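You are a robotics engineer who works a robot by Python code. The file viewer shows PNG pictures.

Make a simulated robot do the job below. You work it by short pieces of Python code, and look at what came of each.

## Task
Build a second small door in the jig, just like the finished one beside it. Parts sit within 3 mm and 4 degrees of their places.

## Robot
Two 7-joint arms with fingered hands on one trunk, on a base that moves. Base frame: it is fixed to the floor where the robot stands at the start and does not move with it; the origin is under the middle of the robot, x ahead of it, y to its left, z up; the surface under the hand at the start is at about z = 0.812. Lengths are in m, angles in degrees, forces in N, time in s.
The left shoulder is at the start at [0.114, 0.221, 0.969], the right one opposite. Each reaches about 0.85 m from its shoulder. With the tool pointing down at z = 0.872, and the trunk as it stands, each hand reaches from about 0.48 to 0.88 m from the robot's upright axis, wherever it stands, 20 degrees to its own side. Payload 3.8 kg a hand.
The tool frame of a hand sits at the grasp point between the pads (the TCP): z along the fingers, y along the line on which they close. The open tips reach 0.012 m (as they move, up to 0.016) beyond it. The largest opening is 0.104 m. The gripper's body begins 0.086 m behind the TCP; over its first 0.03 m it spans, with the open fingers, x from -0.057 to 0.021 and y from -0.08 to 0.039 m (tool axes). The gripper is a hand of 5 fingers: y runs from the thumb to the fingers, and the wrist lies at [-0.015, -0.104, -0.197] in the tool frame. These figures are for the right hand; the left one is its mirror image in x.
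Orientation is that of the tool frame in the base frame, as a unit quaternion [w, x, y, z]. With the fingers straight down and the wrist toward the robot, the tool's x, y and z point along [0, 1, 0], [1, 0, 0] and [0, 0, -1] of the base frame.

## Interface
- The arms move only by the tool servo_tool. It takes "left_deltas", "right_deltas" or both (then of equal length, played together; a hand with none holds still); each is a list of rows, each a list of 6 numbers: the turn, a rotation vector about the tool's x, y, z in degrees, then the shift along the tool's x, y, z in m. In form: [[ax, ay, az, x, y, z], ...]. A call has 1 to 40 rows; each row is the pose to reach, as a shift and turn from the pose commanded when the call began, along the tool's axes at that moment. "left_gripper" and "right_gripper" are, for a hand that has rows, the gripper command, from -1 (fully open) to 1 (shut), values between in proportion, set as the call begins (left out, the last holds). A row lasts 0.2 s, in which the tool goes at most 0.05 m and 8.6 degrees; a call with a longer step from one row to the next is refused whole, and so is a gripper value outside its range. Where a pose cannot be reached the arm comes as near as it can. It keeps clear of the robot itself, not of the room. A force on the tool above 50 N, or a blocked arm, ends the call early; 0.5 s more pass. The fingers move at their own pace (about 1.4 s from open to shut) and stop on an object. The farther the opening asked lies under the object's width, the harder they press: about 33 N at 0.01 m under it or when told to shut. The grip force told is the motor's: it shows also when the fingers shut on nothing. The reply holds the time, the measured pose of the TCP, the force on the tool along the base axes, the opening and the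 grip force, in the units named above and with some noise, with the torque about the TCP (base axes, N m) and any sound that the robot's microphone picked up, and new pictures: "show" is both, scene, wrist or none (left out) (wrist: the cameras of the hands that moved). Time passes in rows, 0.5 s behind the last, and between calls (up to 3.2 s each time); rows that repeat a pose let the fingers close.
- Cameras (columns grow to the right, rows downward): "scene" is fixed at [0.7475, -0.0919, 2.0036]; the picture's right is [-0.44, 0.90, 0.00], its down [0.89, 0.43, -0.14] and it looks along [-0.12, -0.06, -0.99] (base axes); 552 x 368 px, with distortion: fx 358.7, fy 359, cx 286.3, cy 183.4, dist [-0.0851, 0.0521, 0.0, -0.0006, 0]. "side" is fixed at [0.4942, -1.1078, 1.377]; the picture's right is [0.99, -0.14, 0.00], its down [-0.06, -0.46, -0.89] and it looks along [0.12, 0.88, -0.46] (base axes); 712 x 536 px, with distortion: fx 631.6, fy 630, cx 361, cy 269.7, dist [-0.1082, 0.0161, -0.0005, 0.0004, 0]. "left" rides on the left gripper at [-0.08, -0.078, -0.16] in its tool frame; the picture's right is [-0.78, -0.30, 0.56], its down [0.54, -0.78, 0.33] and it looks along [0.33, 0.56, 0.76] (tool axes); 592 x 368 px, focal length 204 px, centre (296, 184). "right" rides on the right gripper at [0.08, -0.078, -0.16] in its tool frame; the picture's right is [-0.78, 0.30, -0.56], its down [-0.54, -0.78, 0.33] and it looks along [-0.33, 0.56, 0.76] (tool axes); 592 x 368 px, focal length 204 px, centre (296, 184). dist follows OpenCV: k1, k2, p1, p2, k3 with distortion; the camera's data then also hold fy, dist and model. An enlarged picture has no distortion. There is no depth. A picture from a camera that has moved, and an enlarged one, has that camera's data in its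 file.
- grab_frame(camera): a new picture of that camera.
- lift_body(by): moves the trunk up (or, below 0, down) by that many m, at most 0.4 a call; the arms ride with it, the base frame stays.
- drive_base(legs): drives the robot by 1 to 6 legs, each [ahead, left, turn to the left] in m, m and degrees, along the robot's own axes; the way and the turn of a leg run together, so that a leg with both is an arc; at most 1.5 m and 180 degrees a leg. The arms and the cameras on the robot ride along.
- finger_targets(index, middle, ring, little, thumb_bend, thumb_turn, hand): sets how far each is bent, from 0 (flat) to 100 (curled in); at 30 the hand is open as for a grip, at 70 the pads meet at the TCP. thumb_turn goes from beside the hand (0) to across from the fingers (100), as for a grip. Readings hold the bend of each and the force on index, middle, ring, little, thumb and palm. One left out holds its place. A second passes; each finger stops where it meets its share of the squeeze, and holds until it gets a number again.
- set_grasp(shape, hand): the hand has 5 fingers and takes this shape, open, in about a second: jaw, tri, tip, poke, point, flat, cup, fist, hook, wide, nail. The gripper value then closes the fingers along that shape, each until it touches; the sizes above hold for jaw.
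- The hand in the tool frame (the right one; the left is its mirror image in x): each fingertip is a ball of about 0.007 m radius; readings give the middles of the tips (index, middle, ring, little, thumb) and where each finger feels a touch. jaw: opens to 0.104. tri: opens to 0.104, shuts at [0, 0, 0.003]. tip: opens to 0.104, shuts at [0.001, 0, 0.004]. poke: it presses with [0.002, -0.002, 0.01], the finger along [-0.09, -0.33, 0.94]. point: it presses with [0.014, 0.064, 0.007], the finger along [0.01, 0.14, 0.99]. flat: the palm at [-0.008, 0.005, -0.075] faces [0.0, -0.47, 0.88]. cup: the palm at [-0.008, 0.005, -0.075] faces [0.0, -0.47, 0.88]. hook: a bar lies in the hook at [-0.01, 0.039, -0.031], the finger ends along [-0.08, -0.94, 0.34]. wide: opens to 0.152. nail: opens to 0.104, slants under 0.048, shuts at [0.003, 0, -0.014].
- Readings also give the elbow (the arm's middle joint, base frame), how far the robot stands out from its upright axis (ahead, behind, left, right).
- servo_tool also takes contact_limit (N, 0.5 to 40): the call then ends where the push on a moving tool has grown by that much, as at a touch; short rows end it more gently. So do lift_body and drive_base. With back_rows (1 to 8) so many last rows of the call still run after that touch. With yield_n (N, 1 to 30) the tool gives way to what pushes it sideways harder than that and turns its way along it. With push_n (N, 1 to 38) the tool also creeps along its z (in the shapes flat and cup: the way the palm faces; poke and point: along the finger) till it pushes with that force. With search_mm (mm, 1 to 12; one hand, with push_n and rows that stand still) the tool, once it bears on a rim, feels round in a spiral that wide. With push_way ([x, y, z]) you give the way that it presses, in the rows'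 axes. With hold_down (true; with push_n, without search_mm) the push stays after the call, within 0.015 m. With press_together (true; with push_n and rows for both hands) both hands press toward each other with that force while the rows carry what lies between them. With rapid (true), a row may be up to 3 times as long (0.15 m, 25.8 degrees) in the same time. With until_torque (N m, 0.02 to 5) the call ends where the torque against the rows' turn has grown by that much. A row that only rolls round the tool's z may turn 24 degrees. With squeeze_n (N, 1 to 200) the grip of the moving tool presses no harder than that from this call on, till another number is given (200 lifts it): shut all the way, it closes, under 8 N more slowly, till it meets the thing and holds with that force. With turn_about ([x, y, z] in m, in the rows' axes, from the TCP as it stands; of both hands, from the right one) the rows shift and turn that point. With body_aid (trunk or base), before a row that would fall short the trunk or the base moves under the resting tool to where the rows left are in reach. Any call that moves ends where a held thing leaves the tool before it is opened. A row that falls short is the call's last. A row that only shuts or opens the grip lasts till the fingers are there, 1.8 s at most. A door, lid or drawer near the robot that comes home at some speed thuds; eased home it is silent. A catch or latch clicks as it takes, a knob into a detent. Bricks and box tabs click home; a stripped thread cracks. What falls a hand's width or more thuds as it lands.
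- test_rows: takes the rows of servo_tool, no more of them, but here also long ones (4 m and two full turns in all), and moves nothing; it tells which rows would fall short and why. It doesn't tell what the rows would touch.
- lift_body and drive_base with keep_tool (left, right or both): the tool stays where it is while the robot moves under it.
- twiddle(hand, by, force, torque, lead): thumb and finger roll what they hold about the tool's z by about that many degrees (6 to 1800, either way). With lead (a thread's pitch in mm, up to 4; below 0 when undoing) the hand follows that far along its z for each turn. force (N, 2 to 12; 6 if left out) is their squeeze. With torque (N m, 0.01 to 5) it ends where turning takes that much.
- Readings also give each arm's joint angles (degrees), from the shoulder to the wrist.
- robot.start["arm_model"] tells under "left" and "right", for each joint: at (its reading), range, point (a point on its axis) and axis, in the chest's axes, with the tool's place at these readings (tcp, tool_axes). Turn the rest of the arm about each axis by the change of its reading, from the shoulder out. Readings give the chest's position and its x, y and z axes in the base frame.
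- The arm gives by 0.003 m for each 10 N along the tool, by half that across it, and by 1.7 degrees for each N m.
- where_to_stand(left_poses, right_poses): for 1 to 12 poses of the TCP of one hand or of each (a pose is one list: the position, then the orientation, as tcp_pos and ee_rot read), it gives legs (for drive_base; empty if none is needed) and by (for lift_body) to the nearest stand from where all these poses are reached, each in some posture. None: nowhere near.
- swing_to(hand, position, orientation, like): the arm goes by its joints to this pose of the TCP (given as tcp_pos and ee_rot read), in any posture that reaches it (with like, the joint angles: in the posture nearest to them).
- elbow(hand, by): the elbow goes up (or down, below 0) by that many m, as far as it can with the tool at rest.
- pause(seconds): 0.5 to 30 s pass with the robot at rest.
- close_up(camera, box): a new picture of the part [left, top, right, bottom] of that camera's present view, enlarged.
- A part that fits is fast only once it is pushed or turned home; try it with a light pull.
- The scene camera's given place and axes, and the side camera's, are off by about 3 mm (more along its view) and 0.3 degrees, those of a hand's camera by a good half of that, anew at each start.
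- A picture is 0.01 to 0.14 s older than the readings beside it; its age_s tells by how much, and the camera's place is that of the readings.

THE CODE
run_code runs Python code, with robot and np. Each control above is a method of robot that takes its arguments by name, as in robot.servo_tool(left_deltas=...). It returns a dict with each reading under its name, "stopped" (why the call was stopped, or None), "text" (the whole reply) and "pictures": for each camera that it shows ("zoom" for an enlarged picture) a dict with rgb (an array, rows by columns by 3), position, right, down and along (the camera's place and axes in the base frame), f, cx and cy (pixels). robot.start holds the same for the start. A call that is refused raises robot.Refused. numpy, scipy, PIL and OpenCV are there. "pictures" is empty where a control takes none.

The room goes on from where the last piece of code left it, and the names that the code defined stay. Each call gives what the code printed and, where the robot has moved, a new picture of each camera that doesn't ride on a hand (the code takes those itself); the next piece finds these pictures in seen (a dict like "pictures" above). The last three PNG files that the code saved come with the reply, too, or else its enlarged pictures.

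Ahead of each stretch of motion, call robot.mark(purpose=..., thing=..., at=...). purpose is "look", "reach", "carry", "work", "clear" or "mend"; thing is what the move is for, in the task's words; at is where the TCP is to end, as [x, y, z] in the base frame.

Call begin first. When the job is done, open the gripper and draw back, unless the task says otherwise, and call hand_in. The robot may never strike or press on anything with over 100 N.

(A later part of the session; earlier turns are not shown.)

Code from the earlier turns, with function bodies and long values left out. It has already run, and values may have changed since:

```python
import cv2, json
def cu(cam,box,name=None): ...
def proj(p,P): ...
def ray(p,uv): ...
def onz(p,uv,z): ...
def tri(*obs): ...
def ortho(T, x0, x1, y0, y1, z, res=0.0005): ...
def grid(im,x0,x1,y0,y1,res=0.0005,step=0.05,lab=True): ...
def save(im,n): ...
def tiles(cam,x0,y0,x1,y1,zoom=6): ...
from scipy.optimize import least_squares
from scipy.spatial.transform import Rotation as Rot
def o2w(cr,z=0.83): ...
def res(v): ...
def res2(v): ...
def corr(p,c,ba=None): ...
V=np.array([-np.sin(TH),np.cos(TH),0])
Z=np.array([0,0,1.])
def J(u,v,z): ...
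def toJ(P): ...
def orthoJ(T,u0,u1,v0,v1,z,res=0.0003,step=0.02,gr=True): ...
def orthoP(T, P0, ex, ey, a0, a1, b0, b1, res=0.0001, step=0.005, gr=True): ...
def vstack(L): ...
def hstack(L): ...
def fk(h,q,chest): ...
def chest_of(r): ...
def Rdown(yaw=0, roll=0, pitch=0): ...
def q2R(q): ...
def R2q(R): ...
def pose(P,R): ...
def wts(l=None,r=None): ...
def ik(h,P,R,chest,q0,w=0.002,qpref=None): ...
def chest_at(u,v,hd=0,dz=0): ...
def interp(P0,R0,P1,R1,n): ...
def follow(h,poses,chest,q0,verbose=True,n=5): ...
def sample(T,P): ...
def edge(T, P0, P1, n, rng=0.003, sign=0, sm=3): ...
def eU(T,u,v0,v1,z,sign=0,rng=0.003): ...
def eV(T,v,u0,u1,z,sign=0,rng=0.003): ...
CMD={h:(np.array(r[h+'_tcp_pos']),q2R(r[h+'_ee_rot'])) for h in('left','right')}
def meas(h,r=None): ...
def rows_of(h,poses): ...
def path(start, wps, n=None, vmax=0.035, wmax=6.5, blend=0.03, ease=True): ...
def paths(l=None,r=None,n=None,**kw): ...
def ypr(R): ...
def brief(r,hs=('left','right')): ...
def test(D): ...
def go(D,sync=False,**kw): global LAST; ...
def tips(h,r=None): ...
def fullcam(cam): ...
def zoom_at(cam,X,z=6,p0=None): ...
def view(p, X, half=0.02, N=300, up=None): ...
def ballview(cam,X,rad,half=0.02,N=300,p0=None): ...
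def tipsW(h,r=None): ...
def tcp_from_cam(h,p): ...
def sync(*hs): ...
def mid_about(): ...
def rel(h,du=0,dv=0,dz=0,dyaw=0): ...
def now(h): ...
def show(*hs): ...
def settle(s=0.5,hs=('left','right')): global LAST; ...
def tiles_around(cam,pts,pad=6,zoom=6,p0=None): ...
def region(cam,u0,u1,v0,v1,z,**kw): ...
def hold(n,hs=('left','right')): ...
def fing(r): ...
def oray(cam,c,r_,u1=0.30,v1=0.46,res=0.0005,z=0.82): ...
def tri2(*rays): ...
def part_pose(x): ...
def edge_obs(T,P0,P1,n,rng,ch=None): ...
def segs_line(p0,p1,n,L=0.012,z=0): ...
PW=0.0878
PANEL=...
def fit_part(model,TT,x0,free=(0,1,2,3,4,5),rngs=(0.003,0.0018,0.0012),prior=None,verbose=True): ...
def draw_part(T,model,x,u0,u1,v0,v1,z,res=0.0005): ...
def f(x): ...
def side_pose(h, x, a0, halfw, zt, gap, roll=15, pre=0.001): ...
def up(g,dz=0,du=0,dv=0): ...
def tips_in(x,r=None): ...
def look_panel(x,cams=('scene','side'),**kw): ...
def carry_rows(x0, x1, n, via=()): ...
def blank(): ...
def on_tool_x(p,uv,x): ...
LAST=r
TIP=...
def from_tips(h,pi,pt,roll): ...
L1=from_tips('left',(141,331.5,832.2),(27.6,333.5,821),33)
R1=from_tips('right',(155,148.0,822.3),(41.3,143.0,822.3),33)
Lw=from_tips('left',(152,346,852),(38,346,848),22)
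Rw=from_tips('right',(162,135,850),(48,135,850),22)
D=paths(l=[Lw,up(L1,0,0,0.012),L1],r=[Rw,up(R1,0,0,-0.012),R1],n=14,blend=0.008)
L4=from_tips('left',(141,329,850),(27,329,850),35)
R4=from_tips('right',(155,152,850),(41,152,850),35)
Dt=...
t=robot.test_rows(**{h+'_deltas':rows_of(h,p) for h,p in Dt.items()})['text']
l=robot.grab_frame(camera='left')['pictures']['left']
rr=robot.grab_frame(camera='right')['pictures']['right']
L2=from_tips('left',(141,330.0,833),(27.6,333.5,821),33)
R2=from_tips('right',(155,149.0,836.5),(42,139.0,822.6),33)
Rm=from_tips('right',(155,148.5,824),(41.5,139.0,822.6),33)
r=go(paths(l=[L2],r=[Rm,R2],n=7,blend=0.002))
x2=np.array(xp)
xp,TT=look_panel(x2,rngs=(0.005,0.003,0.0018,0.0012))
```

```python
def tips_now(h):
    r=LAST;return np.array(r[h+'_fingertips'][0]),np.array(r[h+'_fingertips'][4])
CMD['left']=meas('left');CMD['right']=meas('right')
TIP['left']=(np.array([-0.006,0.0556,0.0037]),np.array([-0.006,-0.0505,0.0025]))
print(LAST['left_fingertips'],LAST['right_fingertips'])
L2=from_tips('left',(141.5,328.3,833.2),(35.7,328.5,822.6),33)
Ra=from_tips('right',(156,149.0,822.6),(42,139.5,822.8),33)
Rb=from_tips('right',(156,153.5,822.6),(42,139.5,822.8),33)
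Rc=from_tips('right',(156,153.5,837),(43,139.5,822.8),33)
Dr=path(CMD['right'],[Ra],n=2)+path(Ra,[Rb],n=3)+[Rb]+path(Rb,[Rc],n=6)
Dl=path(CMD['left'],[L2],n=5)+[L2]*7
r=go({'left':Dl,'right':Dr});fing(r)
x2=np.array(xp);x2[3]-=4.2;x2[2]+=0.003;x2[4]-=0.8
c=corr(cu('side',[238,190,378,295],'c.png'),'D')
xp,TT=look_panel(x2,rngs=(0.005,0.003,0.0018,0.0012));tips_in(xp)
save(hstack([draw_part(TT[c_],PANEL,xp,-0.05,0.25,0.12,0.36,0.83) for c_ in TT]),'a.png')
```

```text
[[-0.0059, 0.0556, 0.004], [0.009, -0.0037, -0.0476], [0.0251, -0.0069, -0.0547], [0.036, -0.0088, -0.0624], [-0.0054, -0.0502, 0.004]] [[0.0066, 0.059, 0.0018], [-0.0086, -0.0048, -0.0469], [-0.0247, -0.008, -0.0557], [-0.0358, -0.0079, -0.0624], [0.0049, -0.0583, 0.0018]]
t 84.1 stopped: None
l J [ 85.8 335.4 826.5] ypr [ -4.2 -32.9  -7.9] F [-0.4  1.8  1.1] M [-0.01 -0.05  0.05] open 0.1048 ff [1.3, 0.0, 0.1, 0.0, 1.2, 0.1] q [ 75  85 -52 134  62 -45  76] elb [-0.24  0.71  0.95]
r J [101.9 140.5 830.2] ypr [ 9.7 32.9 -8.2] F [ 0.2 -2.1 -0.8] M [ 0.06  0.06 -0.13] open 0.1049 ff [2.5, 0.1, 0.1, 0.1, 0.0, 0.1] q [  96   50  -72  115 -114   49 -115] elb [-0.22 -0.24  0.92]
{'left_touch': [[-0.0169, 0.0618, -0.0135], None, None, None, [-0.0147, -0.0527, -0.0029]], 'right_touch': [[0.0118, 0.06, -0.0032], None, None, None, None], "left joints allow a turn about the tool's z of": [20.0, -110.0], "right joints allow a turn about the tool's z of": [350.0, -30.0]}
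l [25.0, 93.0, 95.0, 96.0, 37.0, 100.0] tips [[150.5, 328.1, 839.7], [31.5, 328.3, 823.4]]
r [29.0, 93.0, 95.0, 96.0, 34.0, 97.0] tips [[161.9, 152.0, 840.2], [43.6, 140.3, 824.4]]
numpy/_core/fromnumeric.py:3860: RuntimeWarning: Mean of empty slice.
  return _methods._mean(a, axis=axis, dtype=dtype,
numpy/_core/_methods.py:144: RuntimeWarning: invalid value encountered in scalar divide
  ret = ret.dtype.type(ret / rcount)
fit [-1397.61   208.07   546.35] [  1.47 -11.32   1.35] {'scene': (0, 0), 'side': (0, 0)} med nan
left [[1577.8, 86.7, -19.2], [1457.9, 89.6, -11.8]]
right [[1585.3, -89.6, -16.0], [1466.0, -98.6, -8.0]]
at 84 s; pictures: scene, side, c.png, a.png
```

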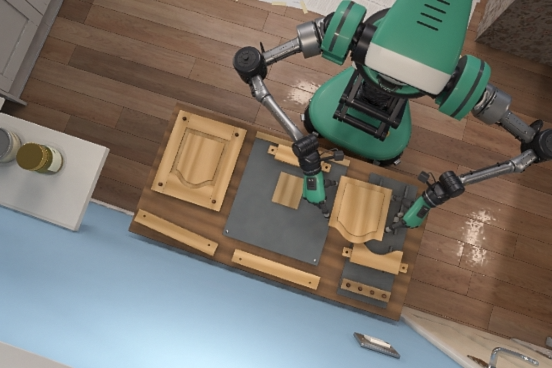

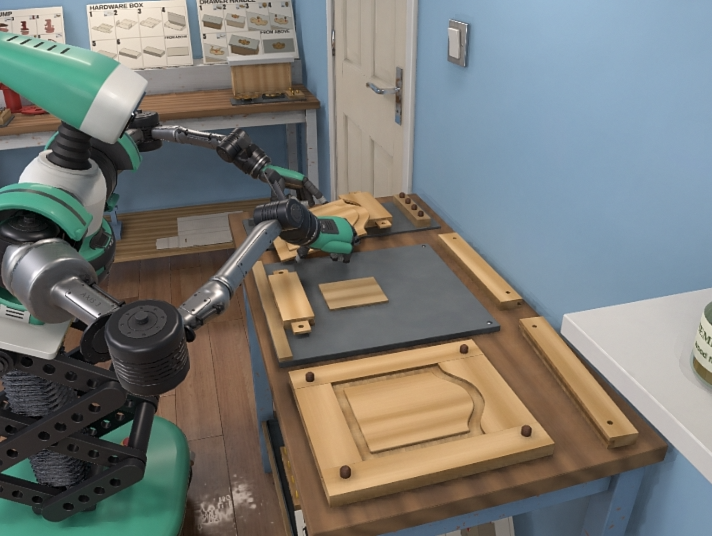

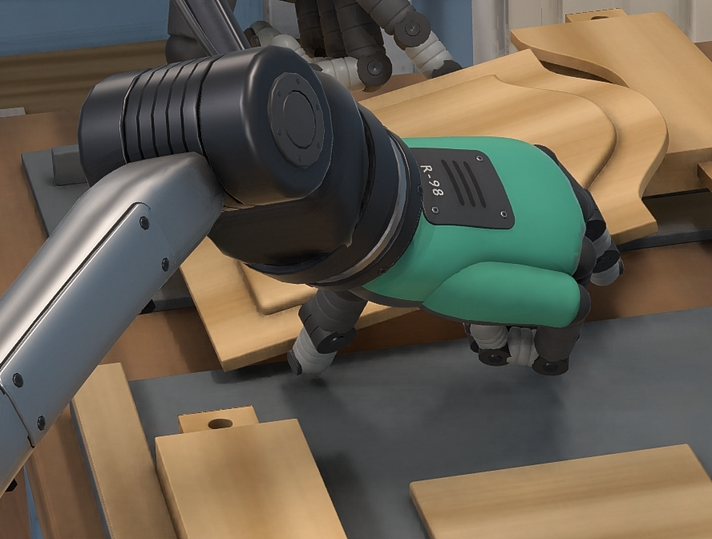

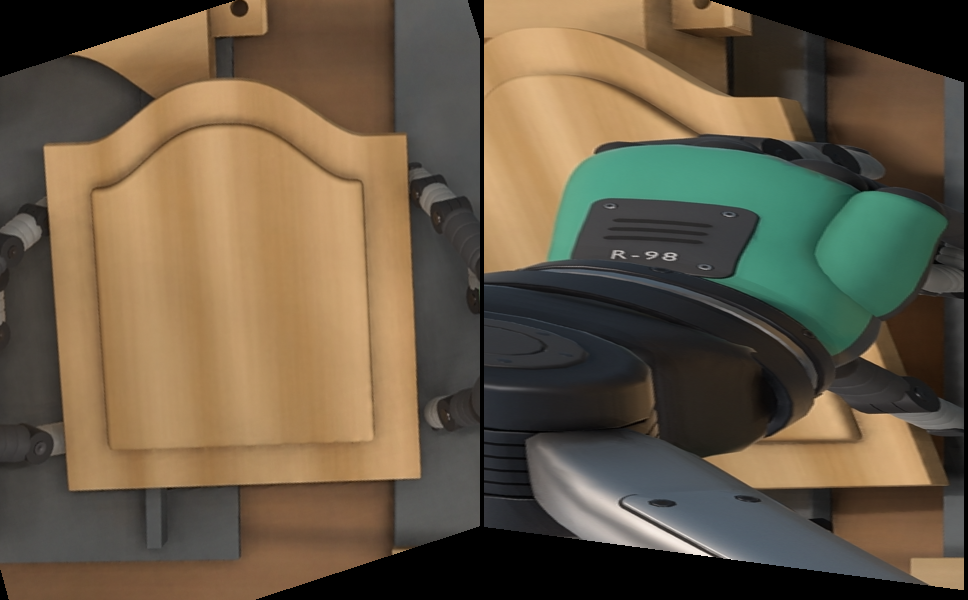

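```python
xp=fit_part(PANEL,TT,[0.0085,0.238,0.828,1.5,-11.3,1.35],rngs=(0.004,0.0025,0.0015,0.0012),prior=[.01,.01,.01,5,5,5]);tips_in(xp)
P,R=part_pose(xp)
for nm,m in dict(nl=(0,PW),nr=(0,-PW),fl=(.178,PW),fr=(.178,-PW),apex=(.208,0)).items():print(nm,np.round(toJ(P+R@np.array([*m,0]))*1000,1))
print(LAST['left_fingertips'],LAST['right_fingertips'])
save(hstack([draw_part(TT[c_],PANEL,xp,-0.05,0.25,0.12,0.36,0.83) for c_ in TT]),'a.png')
```

```text
fit [  7.18 238.23 826.31] [  2.46 -11.42   1.39] {'scene': (45, 45), 'side': (20, 16)} med 0.08
left [[144.9, 86.3, -19.2], [25.1, 89.2, -11.7]]
right [[152.7, -89.9, -13.1], [33.4, -98.9, -4.7]]
nl [  4.7 325.9 829.8]
nr [  9.7 150.5 822.8]
fl [179.1 329.5 865.2]
fr [184.1 154.1 858.1]
apex [211.  242.4 867.6]
[[-0.0093, 0.0658, -0.0006], [0.009, -0.0037, -0.0476], [0.0251, -0.0069, -0.0547], [0.036, -0.0088, -0.0624], [-0.0075, -0.0543, 0.0011]] [[0.0064, 0.0616, 0.0011], [-0.0086, -0.0048, -0.0469], [-0.0247, -0.008, -0.0557], [-0.0358, -0.0079, -0.0624], [0.0049, -0.0583, 0.0018]]
at 84 s; pictures: a.png
```

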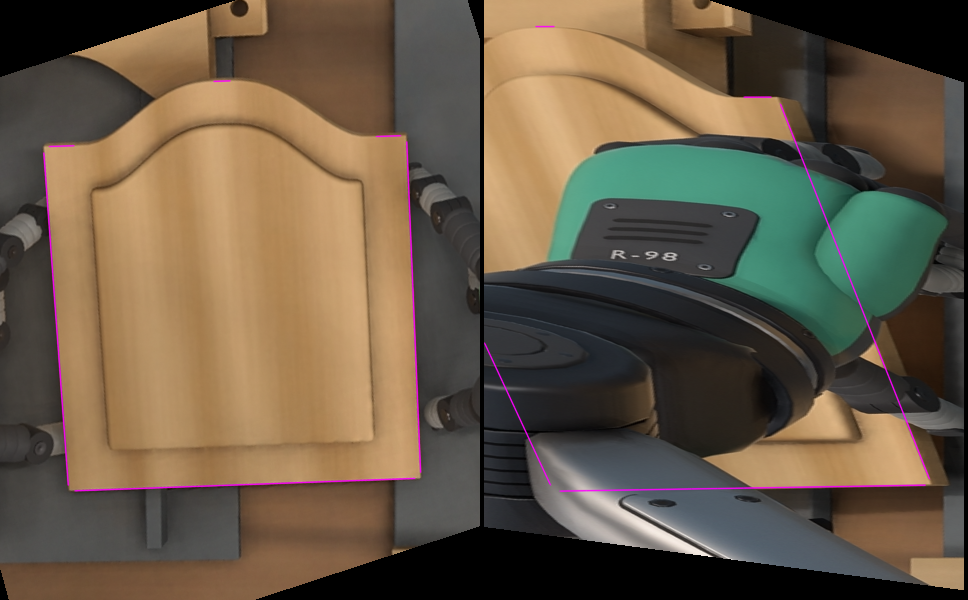

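```python
def refresh():
    for h in('left','right'):
        CMD[h]=meas(h);TIP[h]=tips_now(h)
refresh()
Lb=from_tips('left',(150.5,328.1,836.7),(31.5,328.8,820.6),33)
Rd=from_tips('right',(163,152.0,847.5),(45.5,140.5,822.6),33)
Re=from_tips('right',(163,152.0,847.5),(45.5,149.5,822.8),33)
Dr=path(CMD['right'],[Rd],n=4)+path(Rd,[Re],n=4)
Dl=path(CMD['left'],[Lb],n=4)+[Lb]*4
r=go({'left':Dl,'right':Dr});fing(r)
x2=np.array(xp);x2[3]-=3.6;x2[2]+=0.003
c=corr(cu('side',[238,180,378,285],'c.png'),'D')
def look_panel(x,cams=('scene','side'),**kw):
    P,R=part_pose(x);pts=[P+R@np.array([a_,b_,0]) for a_ in(0,0.208) for b_ in(-PW,PW)]
    TT={c:tiles_around(c,pts,zoom=4) for c in cams};return fit_part(PANEL,TT,x,prior=[.01,.01,.01,5,5,5],**kw),TT
xp,TT=look_panel(x2,rngs=(0.005,0.003,0.0018,0.0012));tips_in(xp)
save(hstack([draw_part(TT[c_],PANEL,xp,-0.05,0.25,0.12,0.36,0.83) for c_ in TT]),'a.png')
```

```text
t 85.5 stopped: stopped in row 5 (left hand): the held thing left the tool; the commanded pose is now the measured one
l J [ 87.5 334.7 825.8] ypr [ -4.  -33.1  -7.8] F [ 0.2  0.7 -0.2] M [-0.06  0.04  0.11] open 0.1098 ff [1.5, 0.0, 0.0, 0.0, 0.0, 0.0] q [ 74  85 -52 134  62 -44  76] elb [-0.24  0.71  0.95]
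r J [104.  140.5 833.5] ypr [ 12.2  32.4 -12.6] F [ 1.  -0.7 -1.8] M [-0.    0.04 -0.07] open 0.1037 ff [1.6, 0.0, 0.1, 0.0, 0.3, 0.0] q [  95   51  -72  117 -119   46 -114] elb [-0.22 -0.25  0.92]
{'left_touch': [[-0.0196, 0.0558, -0.0178], None, None, None, None], 'right_touch': [[0.0121, 0.0601, -0.0023], None, None, None, None], "left joints allow a turn about the tool's z of": [20.0, -110.0], "right joints allow a turn about the tool's z of": [320.0, -30.0], 'stopped in row 5 (left hand)': 'the held thing left the tool; the commanded pose is now the measured one'}
l [24.0, 93.0, 95.0, 96.0, 31.0, 95.0] tips [[152.7, 323.3, 841.2], [30.2, 330.2, 820.0]]
r [30.0, 93.0, 95.0, 96.0, 34.0, 97.0] tips [[162.2, 152.0, 846.3], [46.3, 140.2, 823.9]]
fit [  1.25 231.83 827.25] [  1.86 -12.46   4.28] {'scene': (45, 45), 'side': (20, 20)} med 0.06
left [[157.0, 79.8, -22.5], [33.6, 95.6, -17.3]]
right [[155.3, -91.6, -12.7], [36.6, -94.9, -9.2]]
at 85 s; pictures: scene, side, c.png, a.png
```

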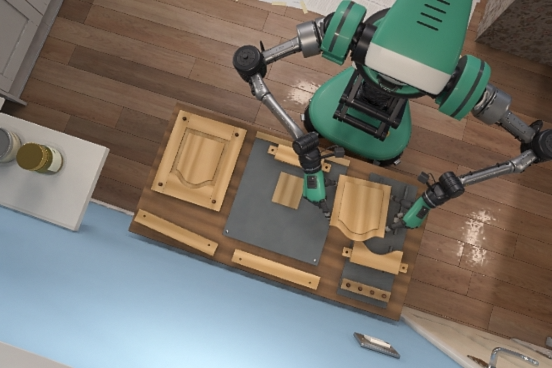

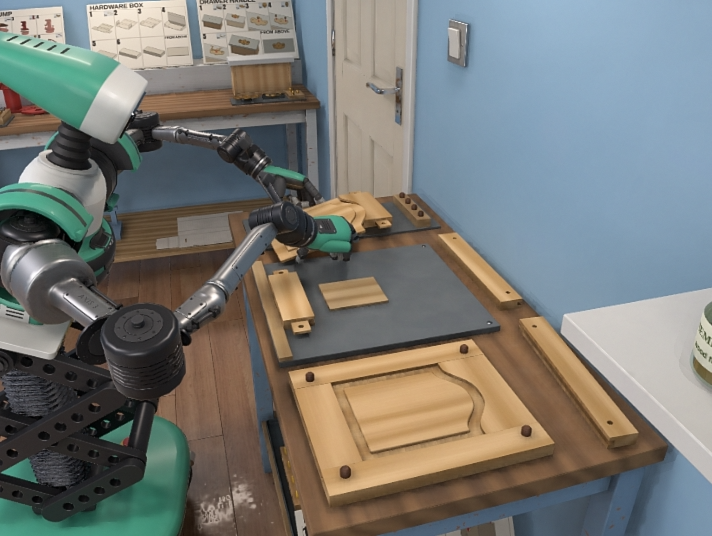

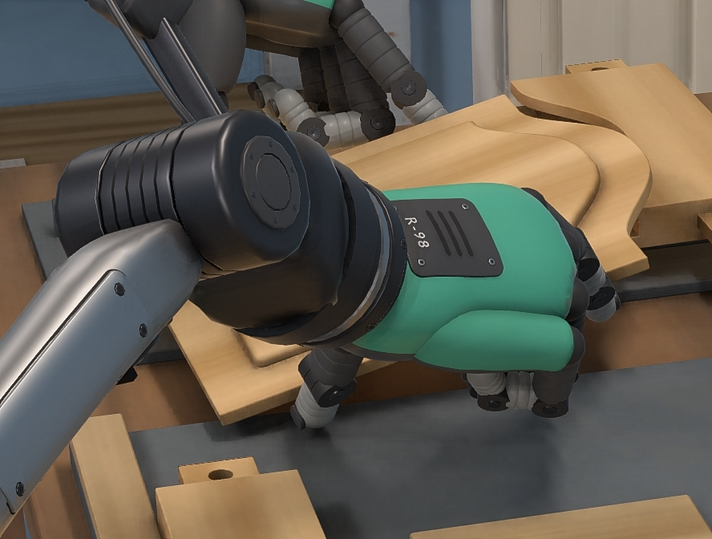

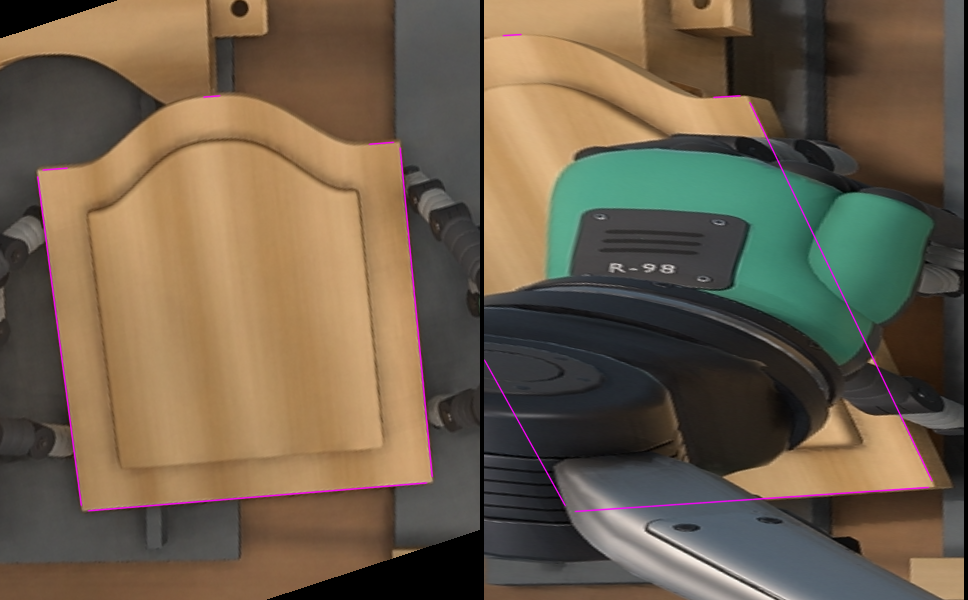

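```python
refresh();print(TIP)
Lc=from_tips('left',(152.7,323.0,841.2),(30.2,326.5,820.5),33)
Rf=from_tips('right',(162.2,152.8,846.0),(46.6,142.5,821.9),32.5)
Rg=from_tips('right',(162.2,153.0,846.0),(46.6,149.8,822.0),32.5)
print(toJ(Lc[0]),ypr(Lc[1]),toJ(Rg[0]),ypr(Rg[1]))
```

```text
{'left': (array([-0.0141,  0.0665, -0.0002]), array([-0.004 , -0.0576,  0.0017])), 'right': (array([0.0059, 0.0604, 0.0018]), array([ 0.0049, -0.0583,  0.0018]))}
[0.0873 0.3326 0.826 ] [ -2.3877 -33.4849  -7.5484] [0.1038 0.1459 0.8324] [  8.533   32.2876 -13.5949]
at 85 s; pictures: none, as the robot has not moved
```

```python
Dr=path(CMD['right'],[Rf],n=2)+path(Rf,[Rg],n=4)
Dl=path(CMD['left'],[Lc],n=6)
r=go({'left':Dl,'right':Dr});fing(r)
x2=np.array(xp);x2[5]-=1.5;x2[1]+=0.004
c=corr(cu('side',[238,180,378,285],'c.png'),'D')
xp,TT=look_panel(x2,rngs=(0.005,0.003,0.0018,0.0012));tips_in(xp)
save(hstack([draw_part(TT[c_],PANEL,xp,-0.05,0.25,0.12,0.36,0.83) for c_ in TT]),'a.png')
```

```text
t 87.2 stopped: None
l J [ 87.5 333.8 823.3] ypr [ -2.5 -33.2  -7.5] F [0.1 0.8 0.9] M [-0.03 -0.01  0.05] open 0.1049 ff [1.0, 0.0, 0.0, 0.1, 0.6, 0.0] q [ 74  85 -52 135  60 -46  79] elb [-0.24  0.71  0.95]
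r J [101.2 145.1 831.4] ypr [  8.4  32.1 -13.3] F [-0.2 -1.  -0.4] M [ 0.01  0.07 -0.1 ] open 0.1025 ff [1.4, 0.0, 0.0, 0.0, 0.0, 0.1] q [  94   50  -71  119 -127   50 -105] elb [-0.22 -0.24  0.92]
{'left_touch': [[-0.0219, 0.0516, -0.0227], None, None, None, [-0.0108, -0.0548, -0.0116]], 'right_touch': [[0.0131, 0.0591, -0.0076], None, None, None, None], "left joints allow a turn about the tool's z of": [20.0, -110.0], "right joints allow a turn about the tool's z of": [310.0, -30.0]}
l [25.0, 93.0, 95.0, 96.0, 36.0, 99.0] tips [[150.5, 320.7, 839.6], [31.7, 327.1, 818.2]]
r [33.0, 93.0, 95.0, 96.0, 35.0, 97.0] tips [[157.4, 151.8, 847.2], [43.1, 147.8, 819.5]]
fit [ -7.52 241.96 826.77] [  2.29 -14.04  -0.06] {'scene': (45, 45), 'side': (22, 22)} med 0.07
left [[156.0, 78.6, -29.0], [35.5, 84.6, -21.2]]
right [[165.5, -89.9, -16.6], [47.9, -94.5, -15.6]]
at 87 s; pictures: scene, side, c.png, a.png
```

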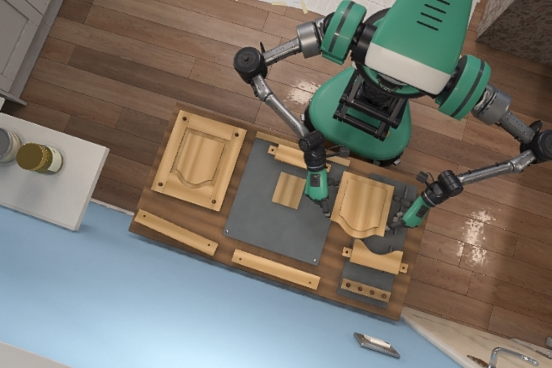

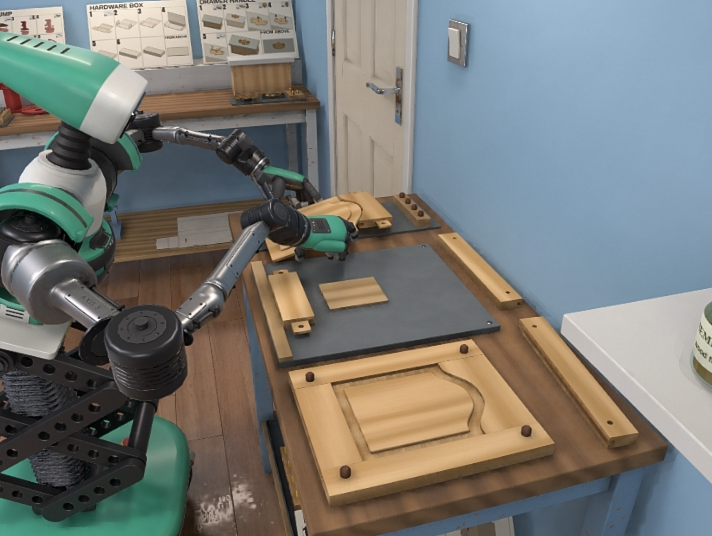

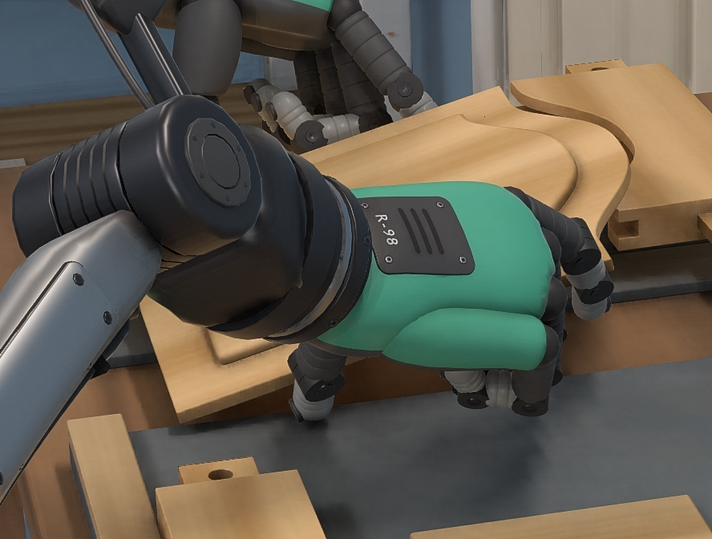

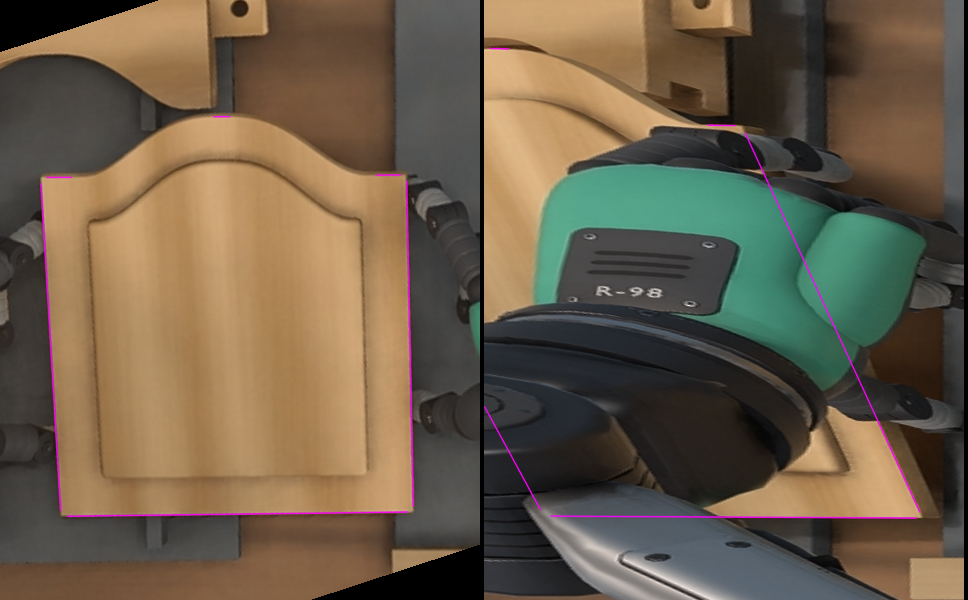

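```python
refresh()
def rigid(g,x0,x1):
    P0,R0=part_pose(x0);P1,R1=part_pose(x1);M=R1@R0.T;return P1+M@(g[0]-P0),M@g[1]
def about(g,c,w): M=Rot.from_rotvec(np.radians(w)).as_matrix();return c+M@(g[0]-c),M@g[1]
P,R=part_pose(xp)
Rin=about(CMD['right'],tipsW('right')[0],R[:,2]*-2.2)
x1=np.array([-0.0075,0.242,0.8715,-1.5,2.0,0])
xm=(np.array(xp)+x1)/2;xm[0]-=0.001
Lf=rigid(CMD['left'],xp,x1);Rf=rigid(Rin,xp,x1)
for h,g in(('left',Lf),('right',Rf)):print(np.round(toJ(g[0]),4),ypr(g[1]),[np.round(toJ(g[0]+g[1]@t)*1000,1) for t in TIP[h]])
Dl=[CMD['left']]*2+path(CMD['left'],[rigid(CMD['left'],xp,xm),Lf],n=8,blend=0.003)
Dr=path(CMD['right'],[Rin],n=2)+path(Rin,[rigid(Rin,xp,xm),Rf],n=8,blend=0.003)
robot.mark(purpose='carry',thing='panel',at=[float(x) for x in J(0.12,0.093,0.825)])
r=go({'left':Dl,'right':Dr});fing(r)
def look_panel(x,cams=('scene','side'),zoom=3.5,**kw):
    P,R=part_pose(x);TT={c:[zoom_at(c,P+R@np.array([0.104,0,0]),zoom)] for c in cams};return fit_part(PANEL,TT,x,prior=[.01,.01,.01,5,5,5],**kw),TT
if r['stopped'] is None:
    xp,TT=look_panel(x1,rngs=(0.007,0.004,0.002,0.0012));tips_in(xp)
    save(hstack([draw_part(TT[c_],PANEL,xp,-0.05,0.25,0.12,0.36,0.865) for c_ in TT]),'a.png');save(TT['side'][0]['rgb'],'c.png')
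```

```text
[0.0822 0.3324 0.8359] [  8.7463 -36.1681  12.3094] [array([147.3, 319.8, 835.1]), array([ 27.2, 326. , 846.9])]
[0.0988 0.1467 0.8522] [-3.5225 29.2112  5.5055] [array([157.4, 151.7, 851.5]), array([ 39.8, 151.6, 856.6])]
t 89.3 stopped: stopped in row 8 (left hand): the held thing left the tool; the commanded pose is now the measured one
l J [ 83.1 332.2 830.4] ypr [  3.4 -35.8   2.7] F [-0.2  0.3 -0.7] M [-0.02  0.05  0.05] open 0.1148 ff [0.9, 0.1, 0.0, 0.1, 0.1, 0.1] q [ 76  82 -50 130  73 -51  74] elb [-0.23  0.71  0.95]
r J [100.9 149.5 843.2] ypr [ 1.2 31.5 -3.2] F [ 0.  -0.5  0.1] M [-0.02 -0.01 -0.02] open 0.1016 ff [0.0, 0.0, 0.0, 0.1, 0.0, 0.0] q [  99   46  -70  115 -117   59 -106] elb [-0.2  -0.23  0.93]
{'left_touch': [[-0.029, 0.0602, -0.0315], None, None, None, None], "left joints allow a turn about the tool's z of": [30.0, -120.0], "right joints allow a turn about the tool's z of": [340.0, -40.0], 'stopped in row 8 (left hand)': 'the held thing left the tool; the commanded pose is now the measured one'}
l [21.0, 93.0, 95.0, 96.0, 32.0, 95.0] tips [[154.7, 316.5, 847.6], [25.2, 324.9, 834.2]]
r [33.0, 93.0, 95.0, 96.0, 34.0, 95.0] tips [[159.6, 156.1, 850.2], [42.8, 155.2, 841.1]]
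at 89 s; pictures: scene, side
```

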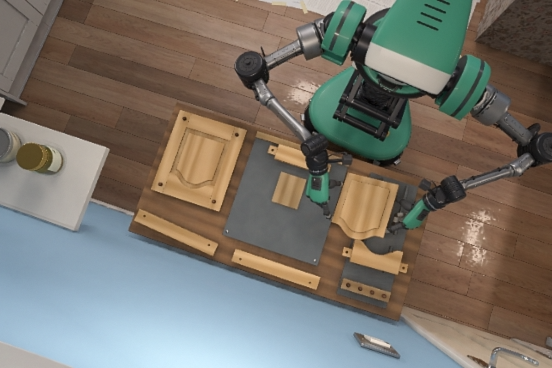

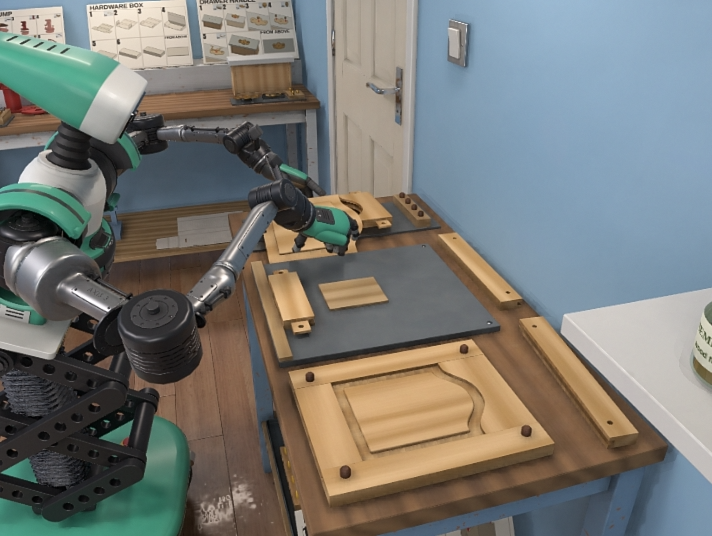

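```python
T3={c_:region(c_,-0.05,0.30,0.12,0.46,0.83) for c_ in('scene','side')}
save(hstack([orthoJ(T3[c_],-0.05,0.29,0.12,0.46,0.83,0.0005,0.02) for c_ in T3]),'a.png')
c=corr(cu('side',[238,170,378,275],'c.png'),'D')
l=robot.grab_frame(camera='left')['pictures']['left'];rr=robot.grab_frame(camera='right')['pictures']['right']
save(cv2.resize(np.hstack([l['rgb'],rr['rgb']]),None,fx=1.3,fy=1.3),'b.png')
```

```text
at 89 s; pictures: a.png, c.png, b.png
```

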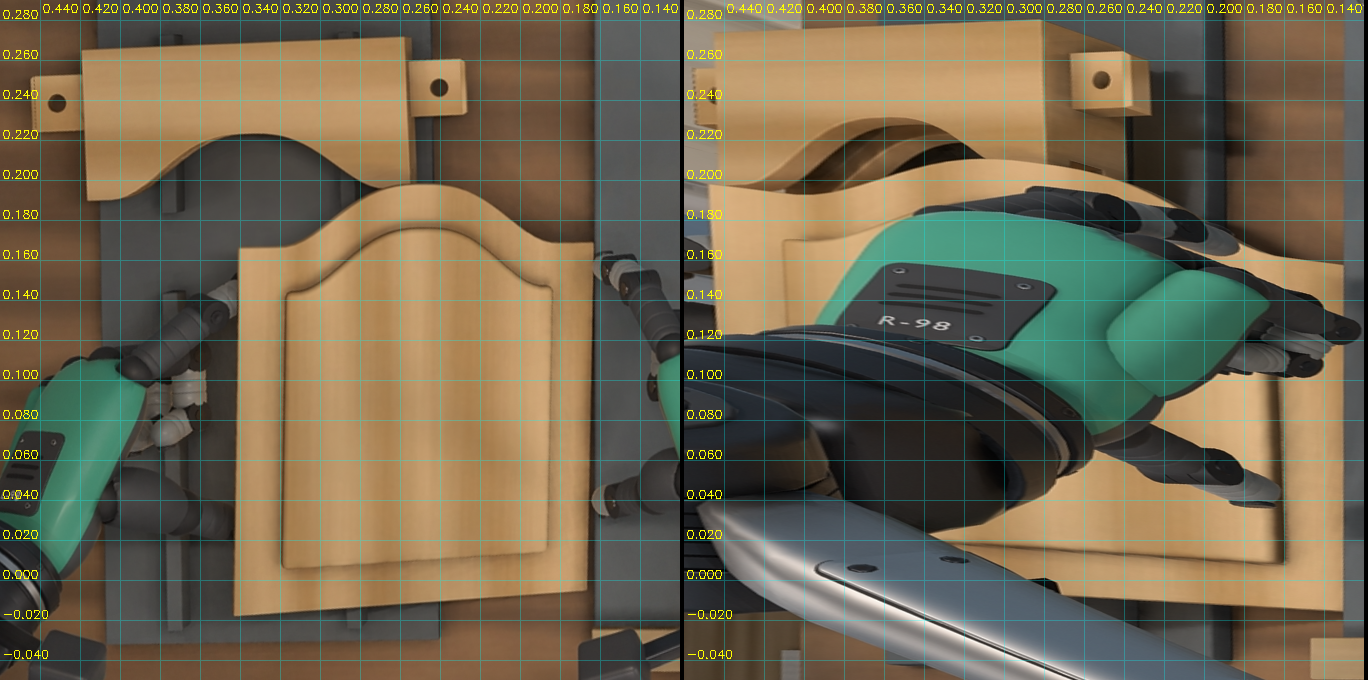

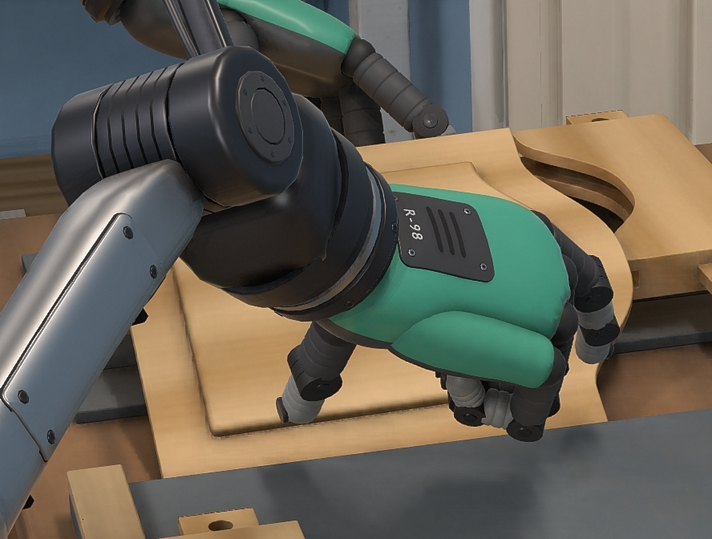

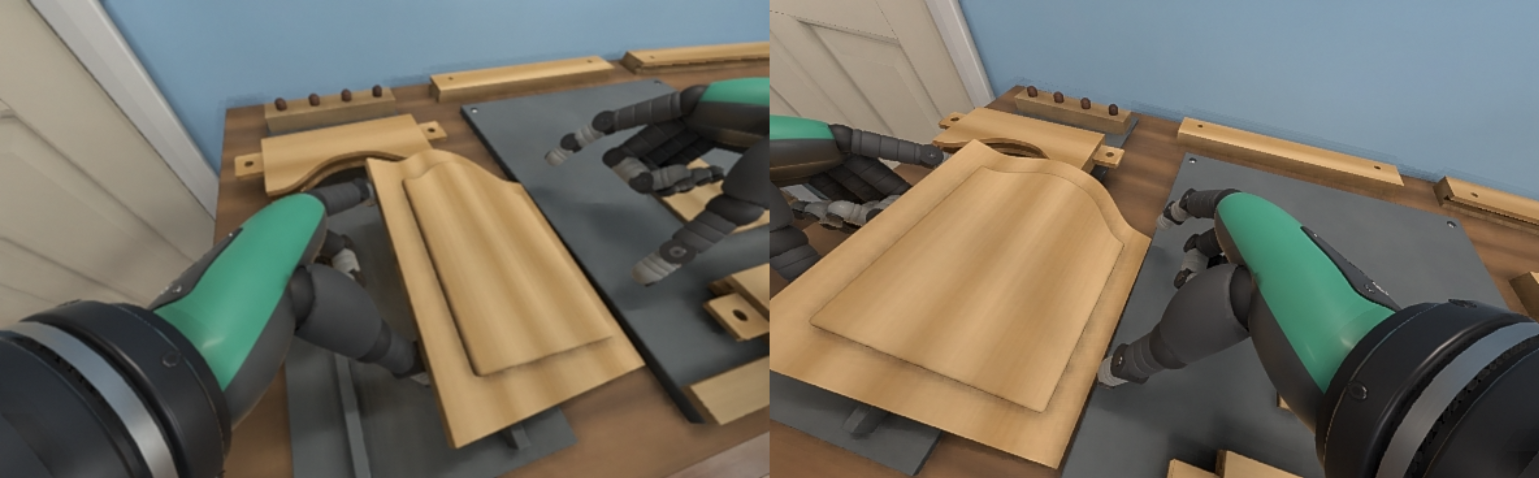

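```python
def fit_corners(obs,x0):
    def f(x):
        P,R=part_pose(x);o=[]
        for (o_,d),m in obs:o+=list(np.cross(P+R@np.array([*m,0])-o_,d)*1000)
        return o
    return least_squares(f,x0,x_scale=[.001,.001,.001,.5,.5,.5]).x
Sc,Dc=T3['scene'][0],T3['side'][0]
k=dict(u1=0.29,v1=0.46,res=0.0005,z=0.83)
obs=[(oray(Sc,234,616,**k),(0,PW)),(oray(Sc,586,590,**k),(0,-PW)),(oray(Sc,239,249,**k),(.178,PW)),(oray(Sc,593,243,**k),(.178,-PW)),(ray(c,(510,128)),(.178,PW))]
x=fit_corners(obs,[-0.008,0.25,0.838,21,0,0]);print(x)
xp=fit_part(PANEL,T3,x,prior=[.01,.01,.01,5,5,5]);tips_in(xp)
P,R=part_pose(xp)
for nm,m in dict(nl=(0,PW),nr=(0,-PW),fl=(.178,PW),fr=(.178,-PW),apex=(.208,0)).items():print(nm,np.round(toJ(P+R@np.array([*m,0]))*1000,1))
RAILT=segs_line((0.026,-0.077),(0.026,0.077),(1,0))+segs_line((-0.046,0.08),(0.023,0.08),(0,1))+segs_line((-0.046,-0.08),(0.023,-0.08),(0,-1))+segs_line((-0.0485,0.067),(-0.0485,0.078),(-1,0))+segs_line((-0.0485,-0.067),(-0.0485,-0.078),(-1,0))
xt=fit_part(RAILT,T3,[0.2425,0.3332,0.8417,0,0,2.2],free=(0,1,2,5))
save(hstack([draw_part(T3[c_],PANEL,xp,-0.05,0.29,0.12,0.46,0.83) for c_ in T3]),'a.png')
def RP1(beta,yaw=0):
    # left hand from the left: z to the right and beta below level, y (fingers) underneath
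    b=np.radians(beta);z=-np.cos(b)*V-np.sin(b)*Z;y=np.sin(b)*V-np.cos(b)*Z
    return Rot.from_rotvec(Z*np.radians(yaw)).as_matrix()@np.column_stack([np.cross(y,z),y,z])
q=follow('left',[('out',J(0.09,0.39,0.88),Rdown(20,-25)),('mid',J(0.09,0.38,0.90),RP1(70,-30)),('pre',J(0.09,0.34,0.85),RP1(50)),('pinch',J(0.09,0.30,0.86),RP1(25)),('carry',J(0.125,0.06,0.90),RP1(15)),('lay',J(0.125,0.05,0.835),RP1(40))],chest_of(LAST),LAST['left_joint angles'],n=8)
```

```text
[-0.0096  0.2511  0.8379 22.2403 -2.0558 -1.0156]
fit [ -9.47 251.07 838.08] [21.7  -2.39 -0.97] {'scene': (45, 43), 'side': (17, 15)} med 0.05
left [[162.8, 65.7, -22.5], [32.6, 67.5, -32.3]]
right [[171.7, -82.3, 39.0], [54.6, -87.4, 35.9]]
nl [ -8.7 332.6 870.6]
nr [-10.2 169.5 805.6]
fl [169.1 328.3 877.2]
fr [167.6 165.2 812.3]
apex [198.3 246.  845.9]
fit [242.38 334.79 841.58] [0.   0.   2.38] {'scene': (23, 23), 'side': (23, 23)} med 0.05
l out err 0.0/0.0 [ 85  80 -46 133  66 -78  88] elbow [-0.22  0.7   0.96] sw 0.303
l mid err 0.0/0.0 [ 125   54  -81  104   87 -115  115] elbow [-0.11  0.62  1.02] sw 0.428
l pre err 0.0/0.0 [ 116   58  -79  106   98 -101  147] elbow [-0.12  0.64  0.99] sw 0.422
l pinch err 0.0/0.0 [108  65 -74 108 110 -80 141] elbow [-0.15  0.66  0.97] sw 0.413
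l carry err 0.0/0.0 [111  27 -76  86 104 -69 155] elbow [-0.05  0.5   0.97] sw 0.496
l lay err 0.0/0.0 [118  12 -87  72  99 -84 158] elbow [-0.04  0.42  1.  ] sw 0.538
at 89 s; pictures: a.png
```

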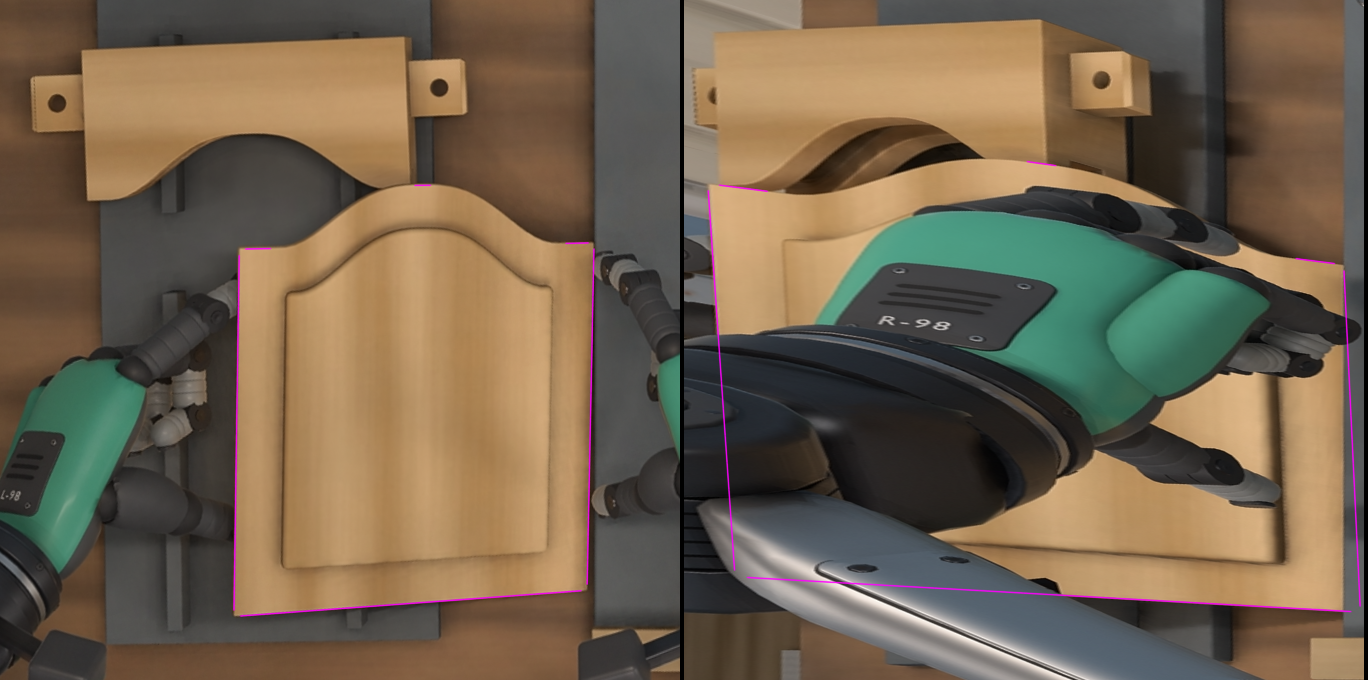

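```python
refresh()
robot.mark(purpose='mend',thing='panel',at=[float(x) for x in J(0.085,0.385,0.87)])
Dl=path(CMD['left'],[rel('left',0,0.036,-0.001)],n=10)
Dl+=path(Dl[-1],[up(Dl[-1],0.04,0,0.018)],n=4)
Dr=path(CMD['right'],[rel('right',0,-0.03,0.035),(J(0.125,-0.10,0.92),Rdown(0,15))],n=14)
r=go({'left':Dl,'right':Dr});fing(r)
T3={c_:region(c_,-0.05,0.30,0.12,0.46,0.83) for c_ in('scene','side')}
save(hstack([orthoJ(T3[c_],-0.05,0.29,0.12,0.46,0.83,0.0005,0.02) for c_ in T3]),'a.png')
c=corr(cu('side',[238,170,378,275],'c.png'),'D')
```

```text
t 92.5 stopped: None
l J [ 83.6 388.3 868.3] ypr [  3.4 -35.8   2.7] F [ 0.6 -0.2  0.9] M [ 0.01 -0.01  0.  ] open 0.1194 ff [0.0, 0.0, 0.1, 0.0, 0.1, 0.0] q [ 78  92 -46 128  90 -50  61] elb [-0.28  0.71  0.98]
r J [ 125.3 -103.2  920.7] ypr [-0.2 15.   0.3] F [ 0.8 -0.4  0.8] M [0.01 0.03 0.03] open 0.1017 ff [0.1, 0.0, 0.0, 0.1, 0.0, 0.0] q [ 110   60  -64   94  -94   75 -150] elb [-0.26 -0.27  0.97]
{"left joints allow a turn about the tool's z of": [210.0, -130.0], "right joints allow a turn about the tool's z of": [130.0, -10.0]}
l [17.0, 93.0, 95.0, 96.0, 32.0, 95.0] tips [[158.2, 366.8, 895.2], [25.6, 381.0, 872.1]]
r [33.0, 93.0, 95.0, 96.0, 34.0, 95.0] tips [[184.2, -95.4, 922.4], [67.1, -97.9, 920.2]]
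at 92 s; pictures: scene, side, a.png, c.png
```

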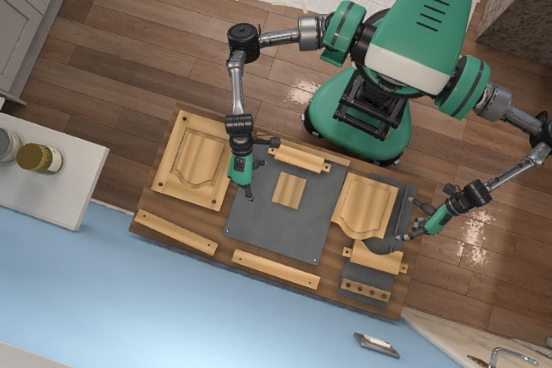

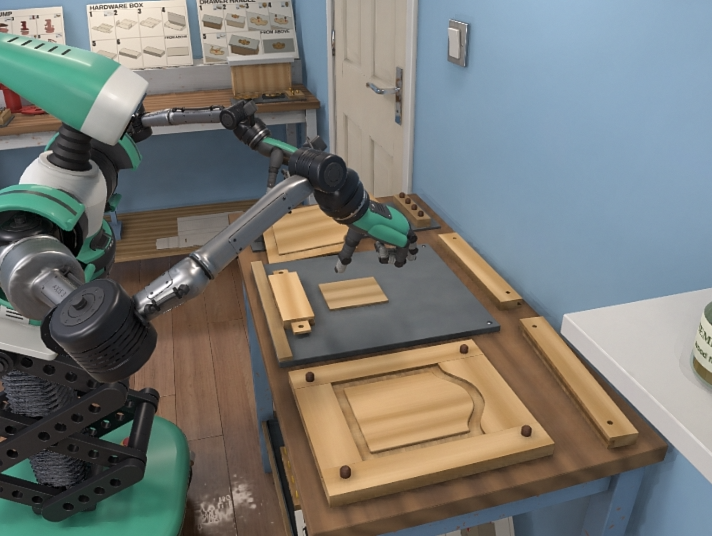

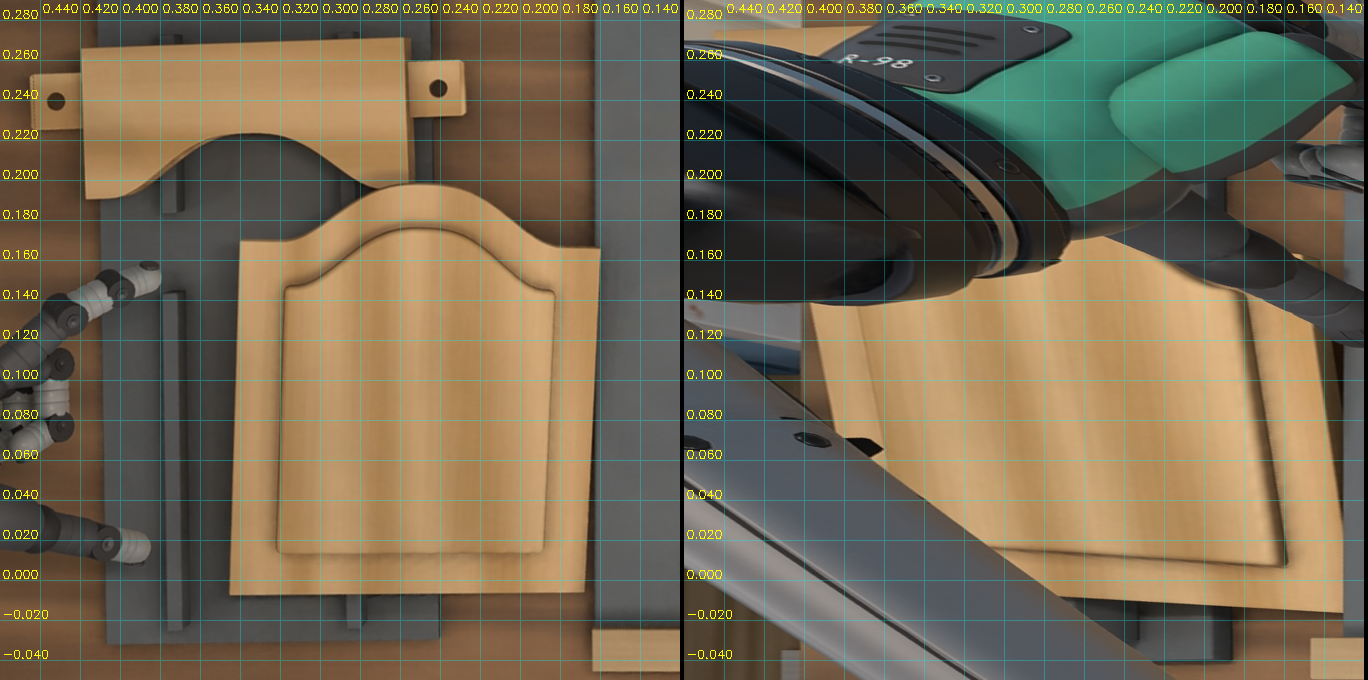

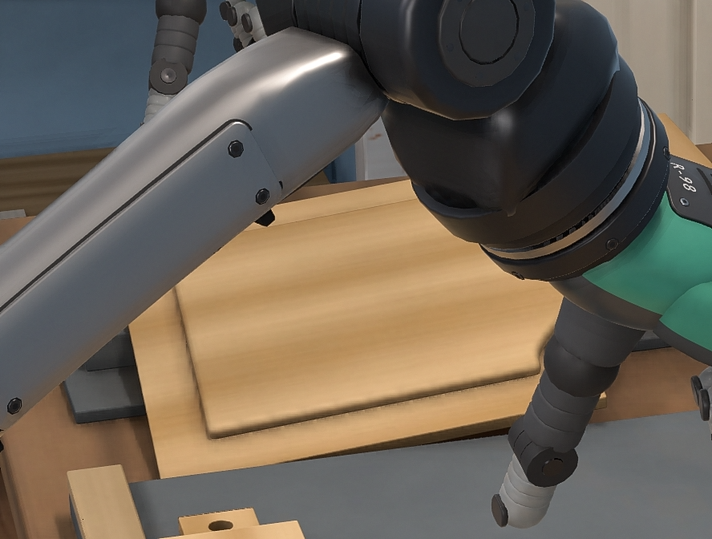

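```python
Sc,Dc=T3['scene'][0],T3['side'][0]
obs=[(oray(Sc,230,595,**k),(0,PW)),(oray(Sc,584,592,**k),(0,-PW)),(oray(Sc,241,240,**k),(.178,PW)),(oray(Sc,600,249,**k),(.178,-PW)),(ray(c,(606,392)),(.178,-PW))]
x=fit_corners(obs,[-0.008,0.255,0.822,10,-7,-2]);print(x)
xp=fit_part(PANEL,T3,x,prior=[.01,.01,.01,5,5,5])
P,R=part_pose(xp)
for nm,m in dict(nl=(0,PW),ml=(0.096,PW),nr=(0,-PW),fl=(.178,PW),fr=(.178,-PW),apex=(.208,0)).items():print(nm,np.round(toJ(P+R@np.array([*m,0]))*1000,1))
r=robot.set_grasp(shape='jaw',hand='left');LAST=r;brief(r,('left',));print(r['left_fingertips'])
```

```text
[-0.008   0.2564  0.824  10.7301 -6.8013 -2.7383]
fit [ -8.07 256.66 823.63] [11.33 -6.53 -2.7 ] {'scene': (45, 45), 'side': (25, 24)} med 0.02
nl [ -5.  342.6 841.1]
ml [ 90.3 337.1 851.5]
nr [-11.2 170.7 806.2]
fl [171.7 332.3 860.3]
fr [165.5 160.4 825.5]
apex [198.4 244.6 846.2]
t 93.4 stopped: None
l J [ 84.  388.1 868.6] ypr [  3.4 -35.7   2.6] F [-0.1  0.7  0. ] M [-0.01  0.05 -0.01] open 0.0916 ff [0.0, 0.1, 0.0, 0.1, 0.0, 0.0] q [ 78  92 -46 128  90 -50  61] elb [-0.27  0.72  0.98]
[[-0.0072, 0.0594, 0.0017], [0.0111, 0.0523, 0.004], [0.0277, 0.0532, 0.0018], [0.0445, 0.0474, -0.0139], [0.0004, -0.0596, 0.0005]]
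at 93 s; pictures: scene, side
```

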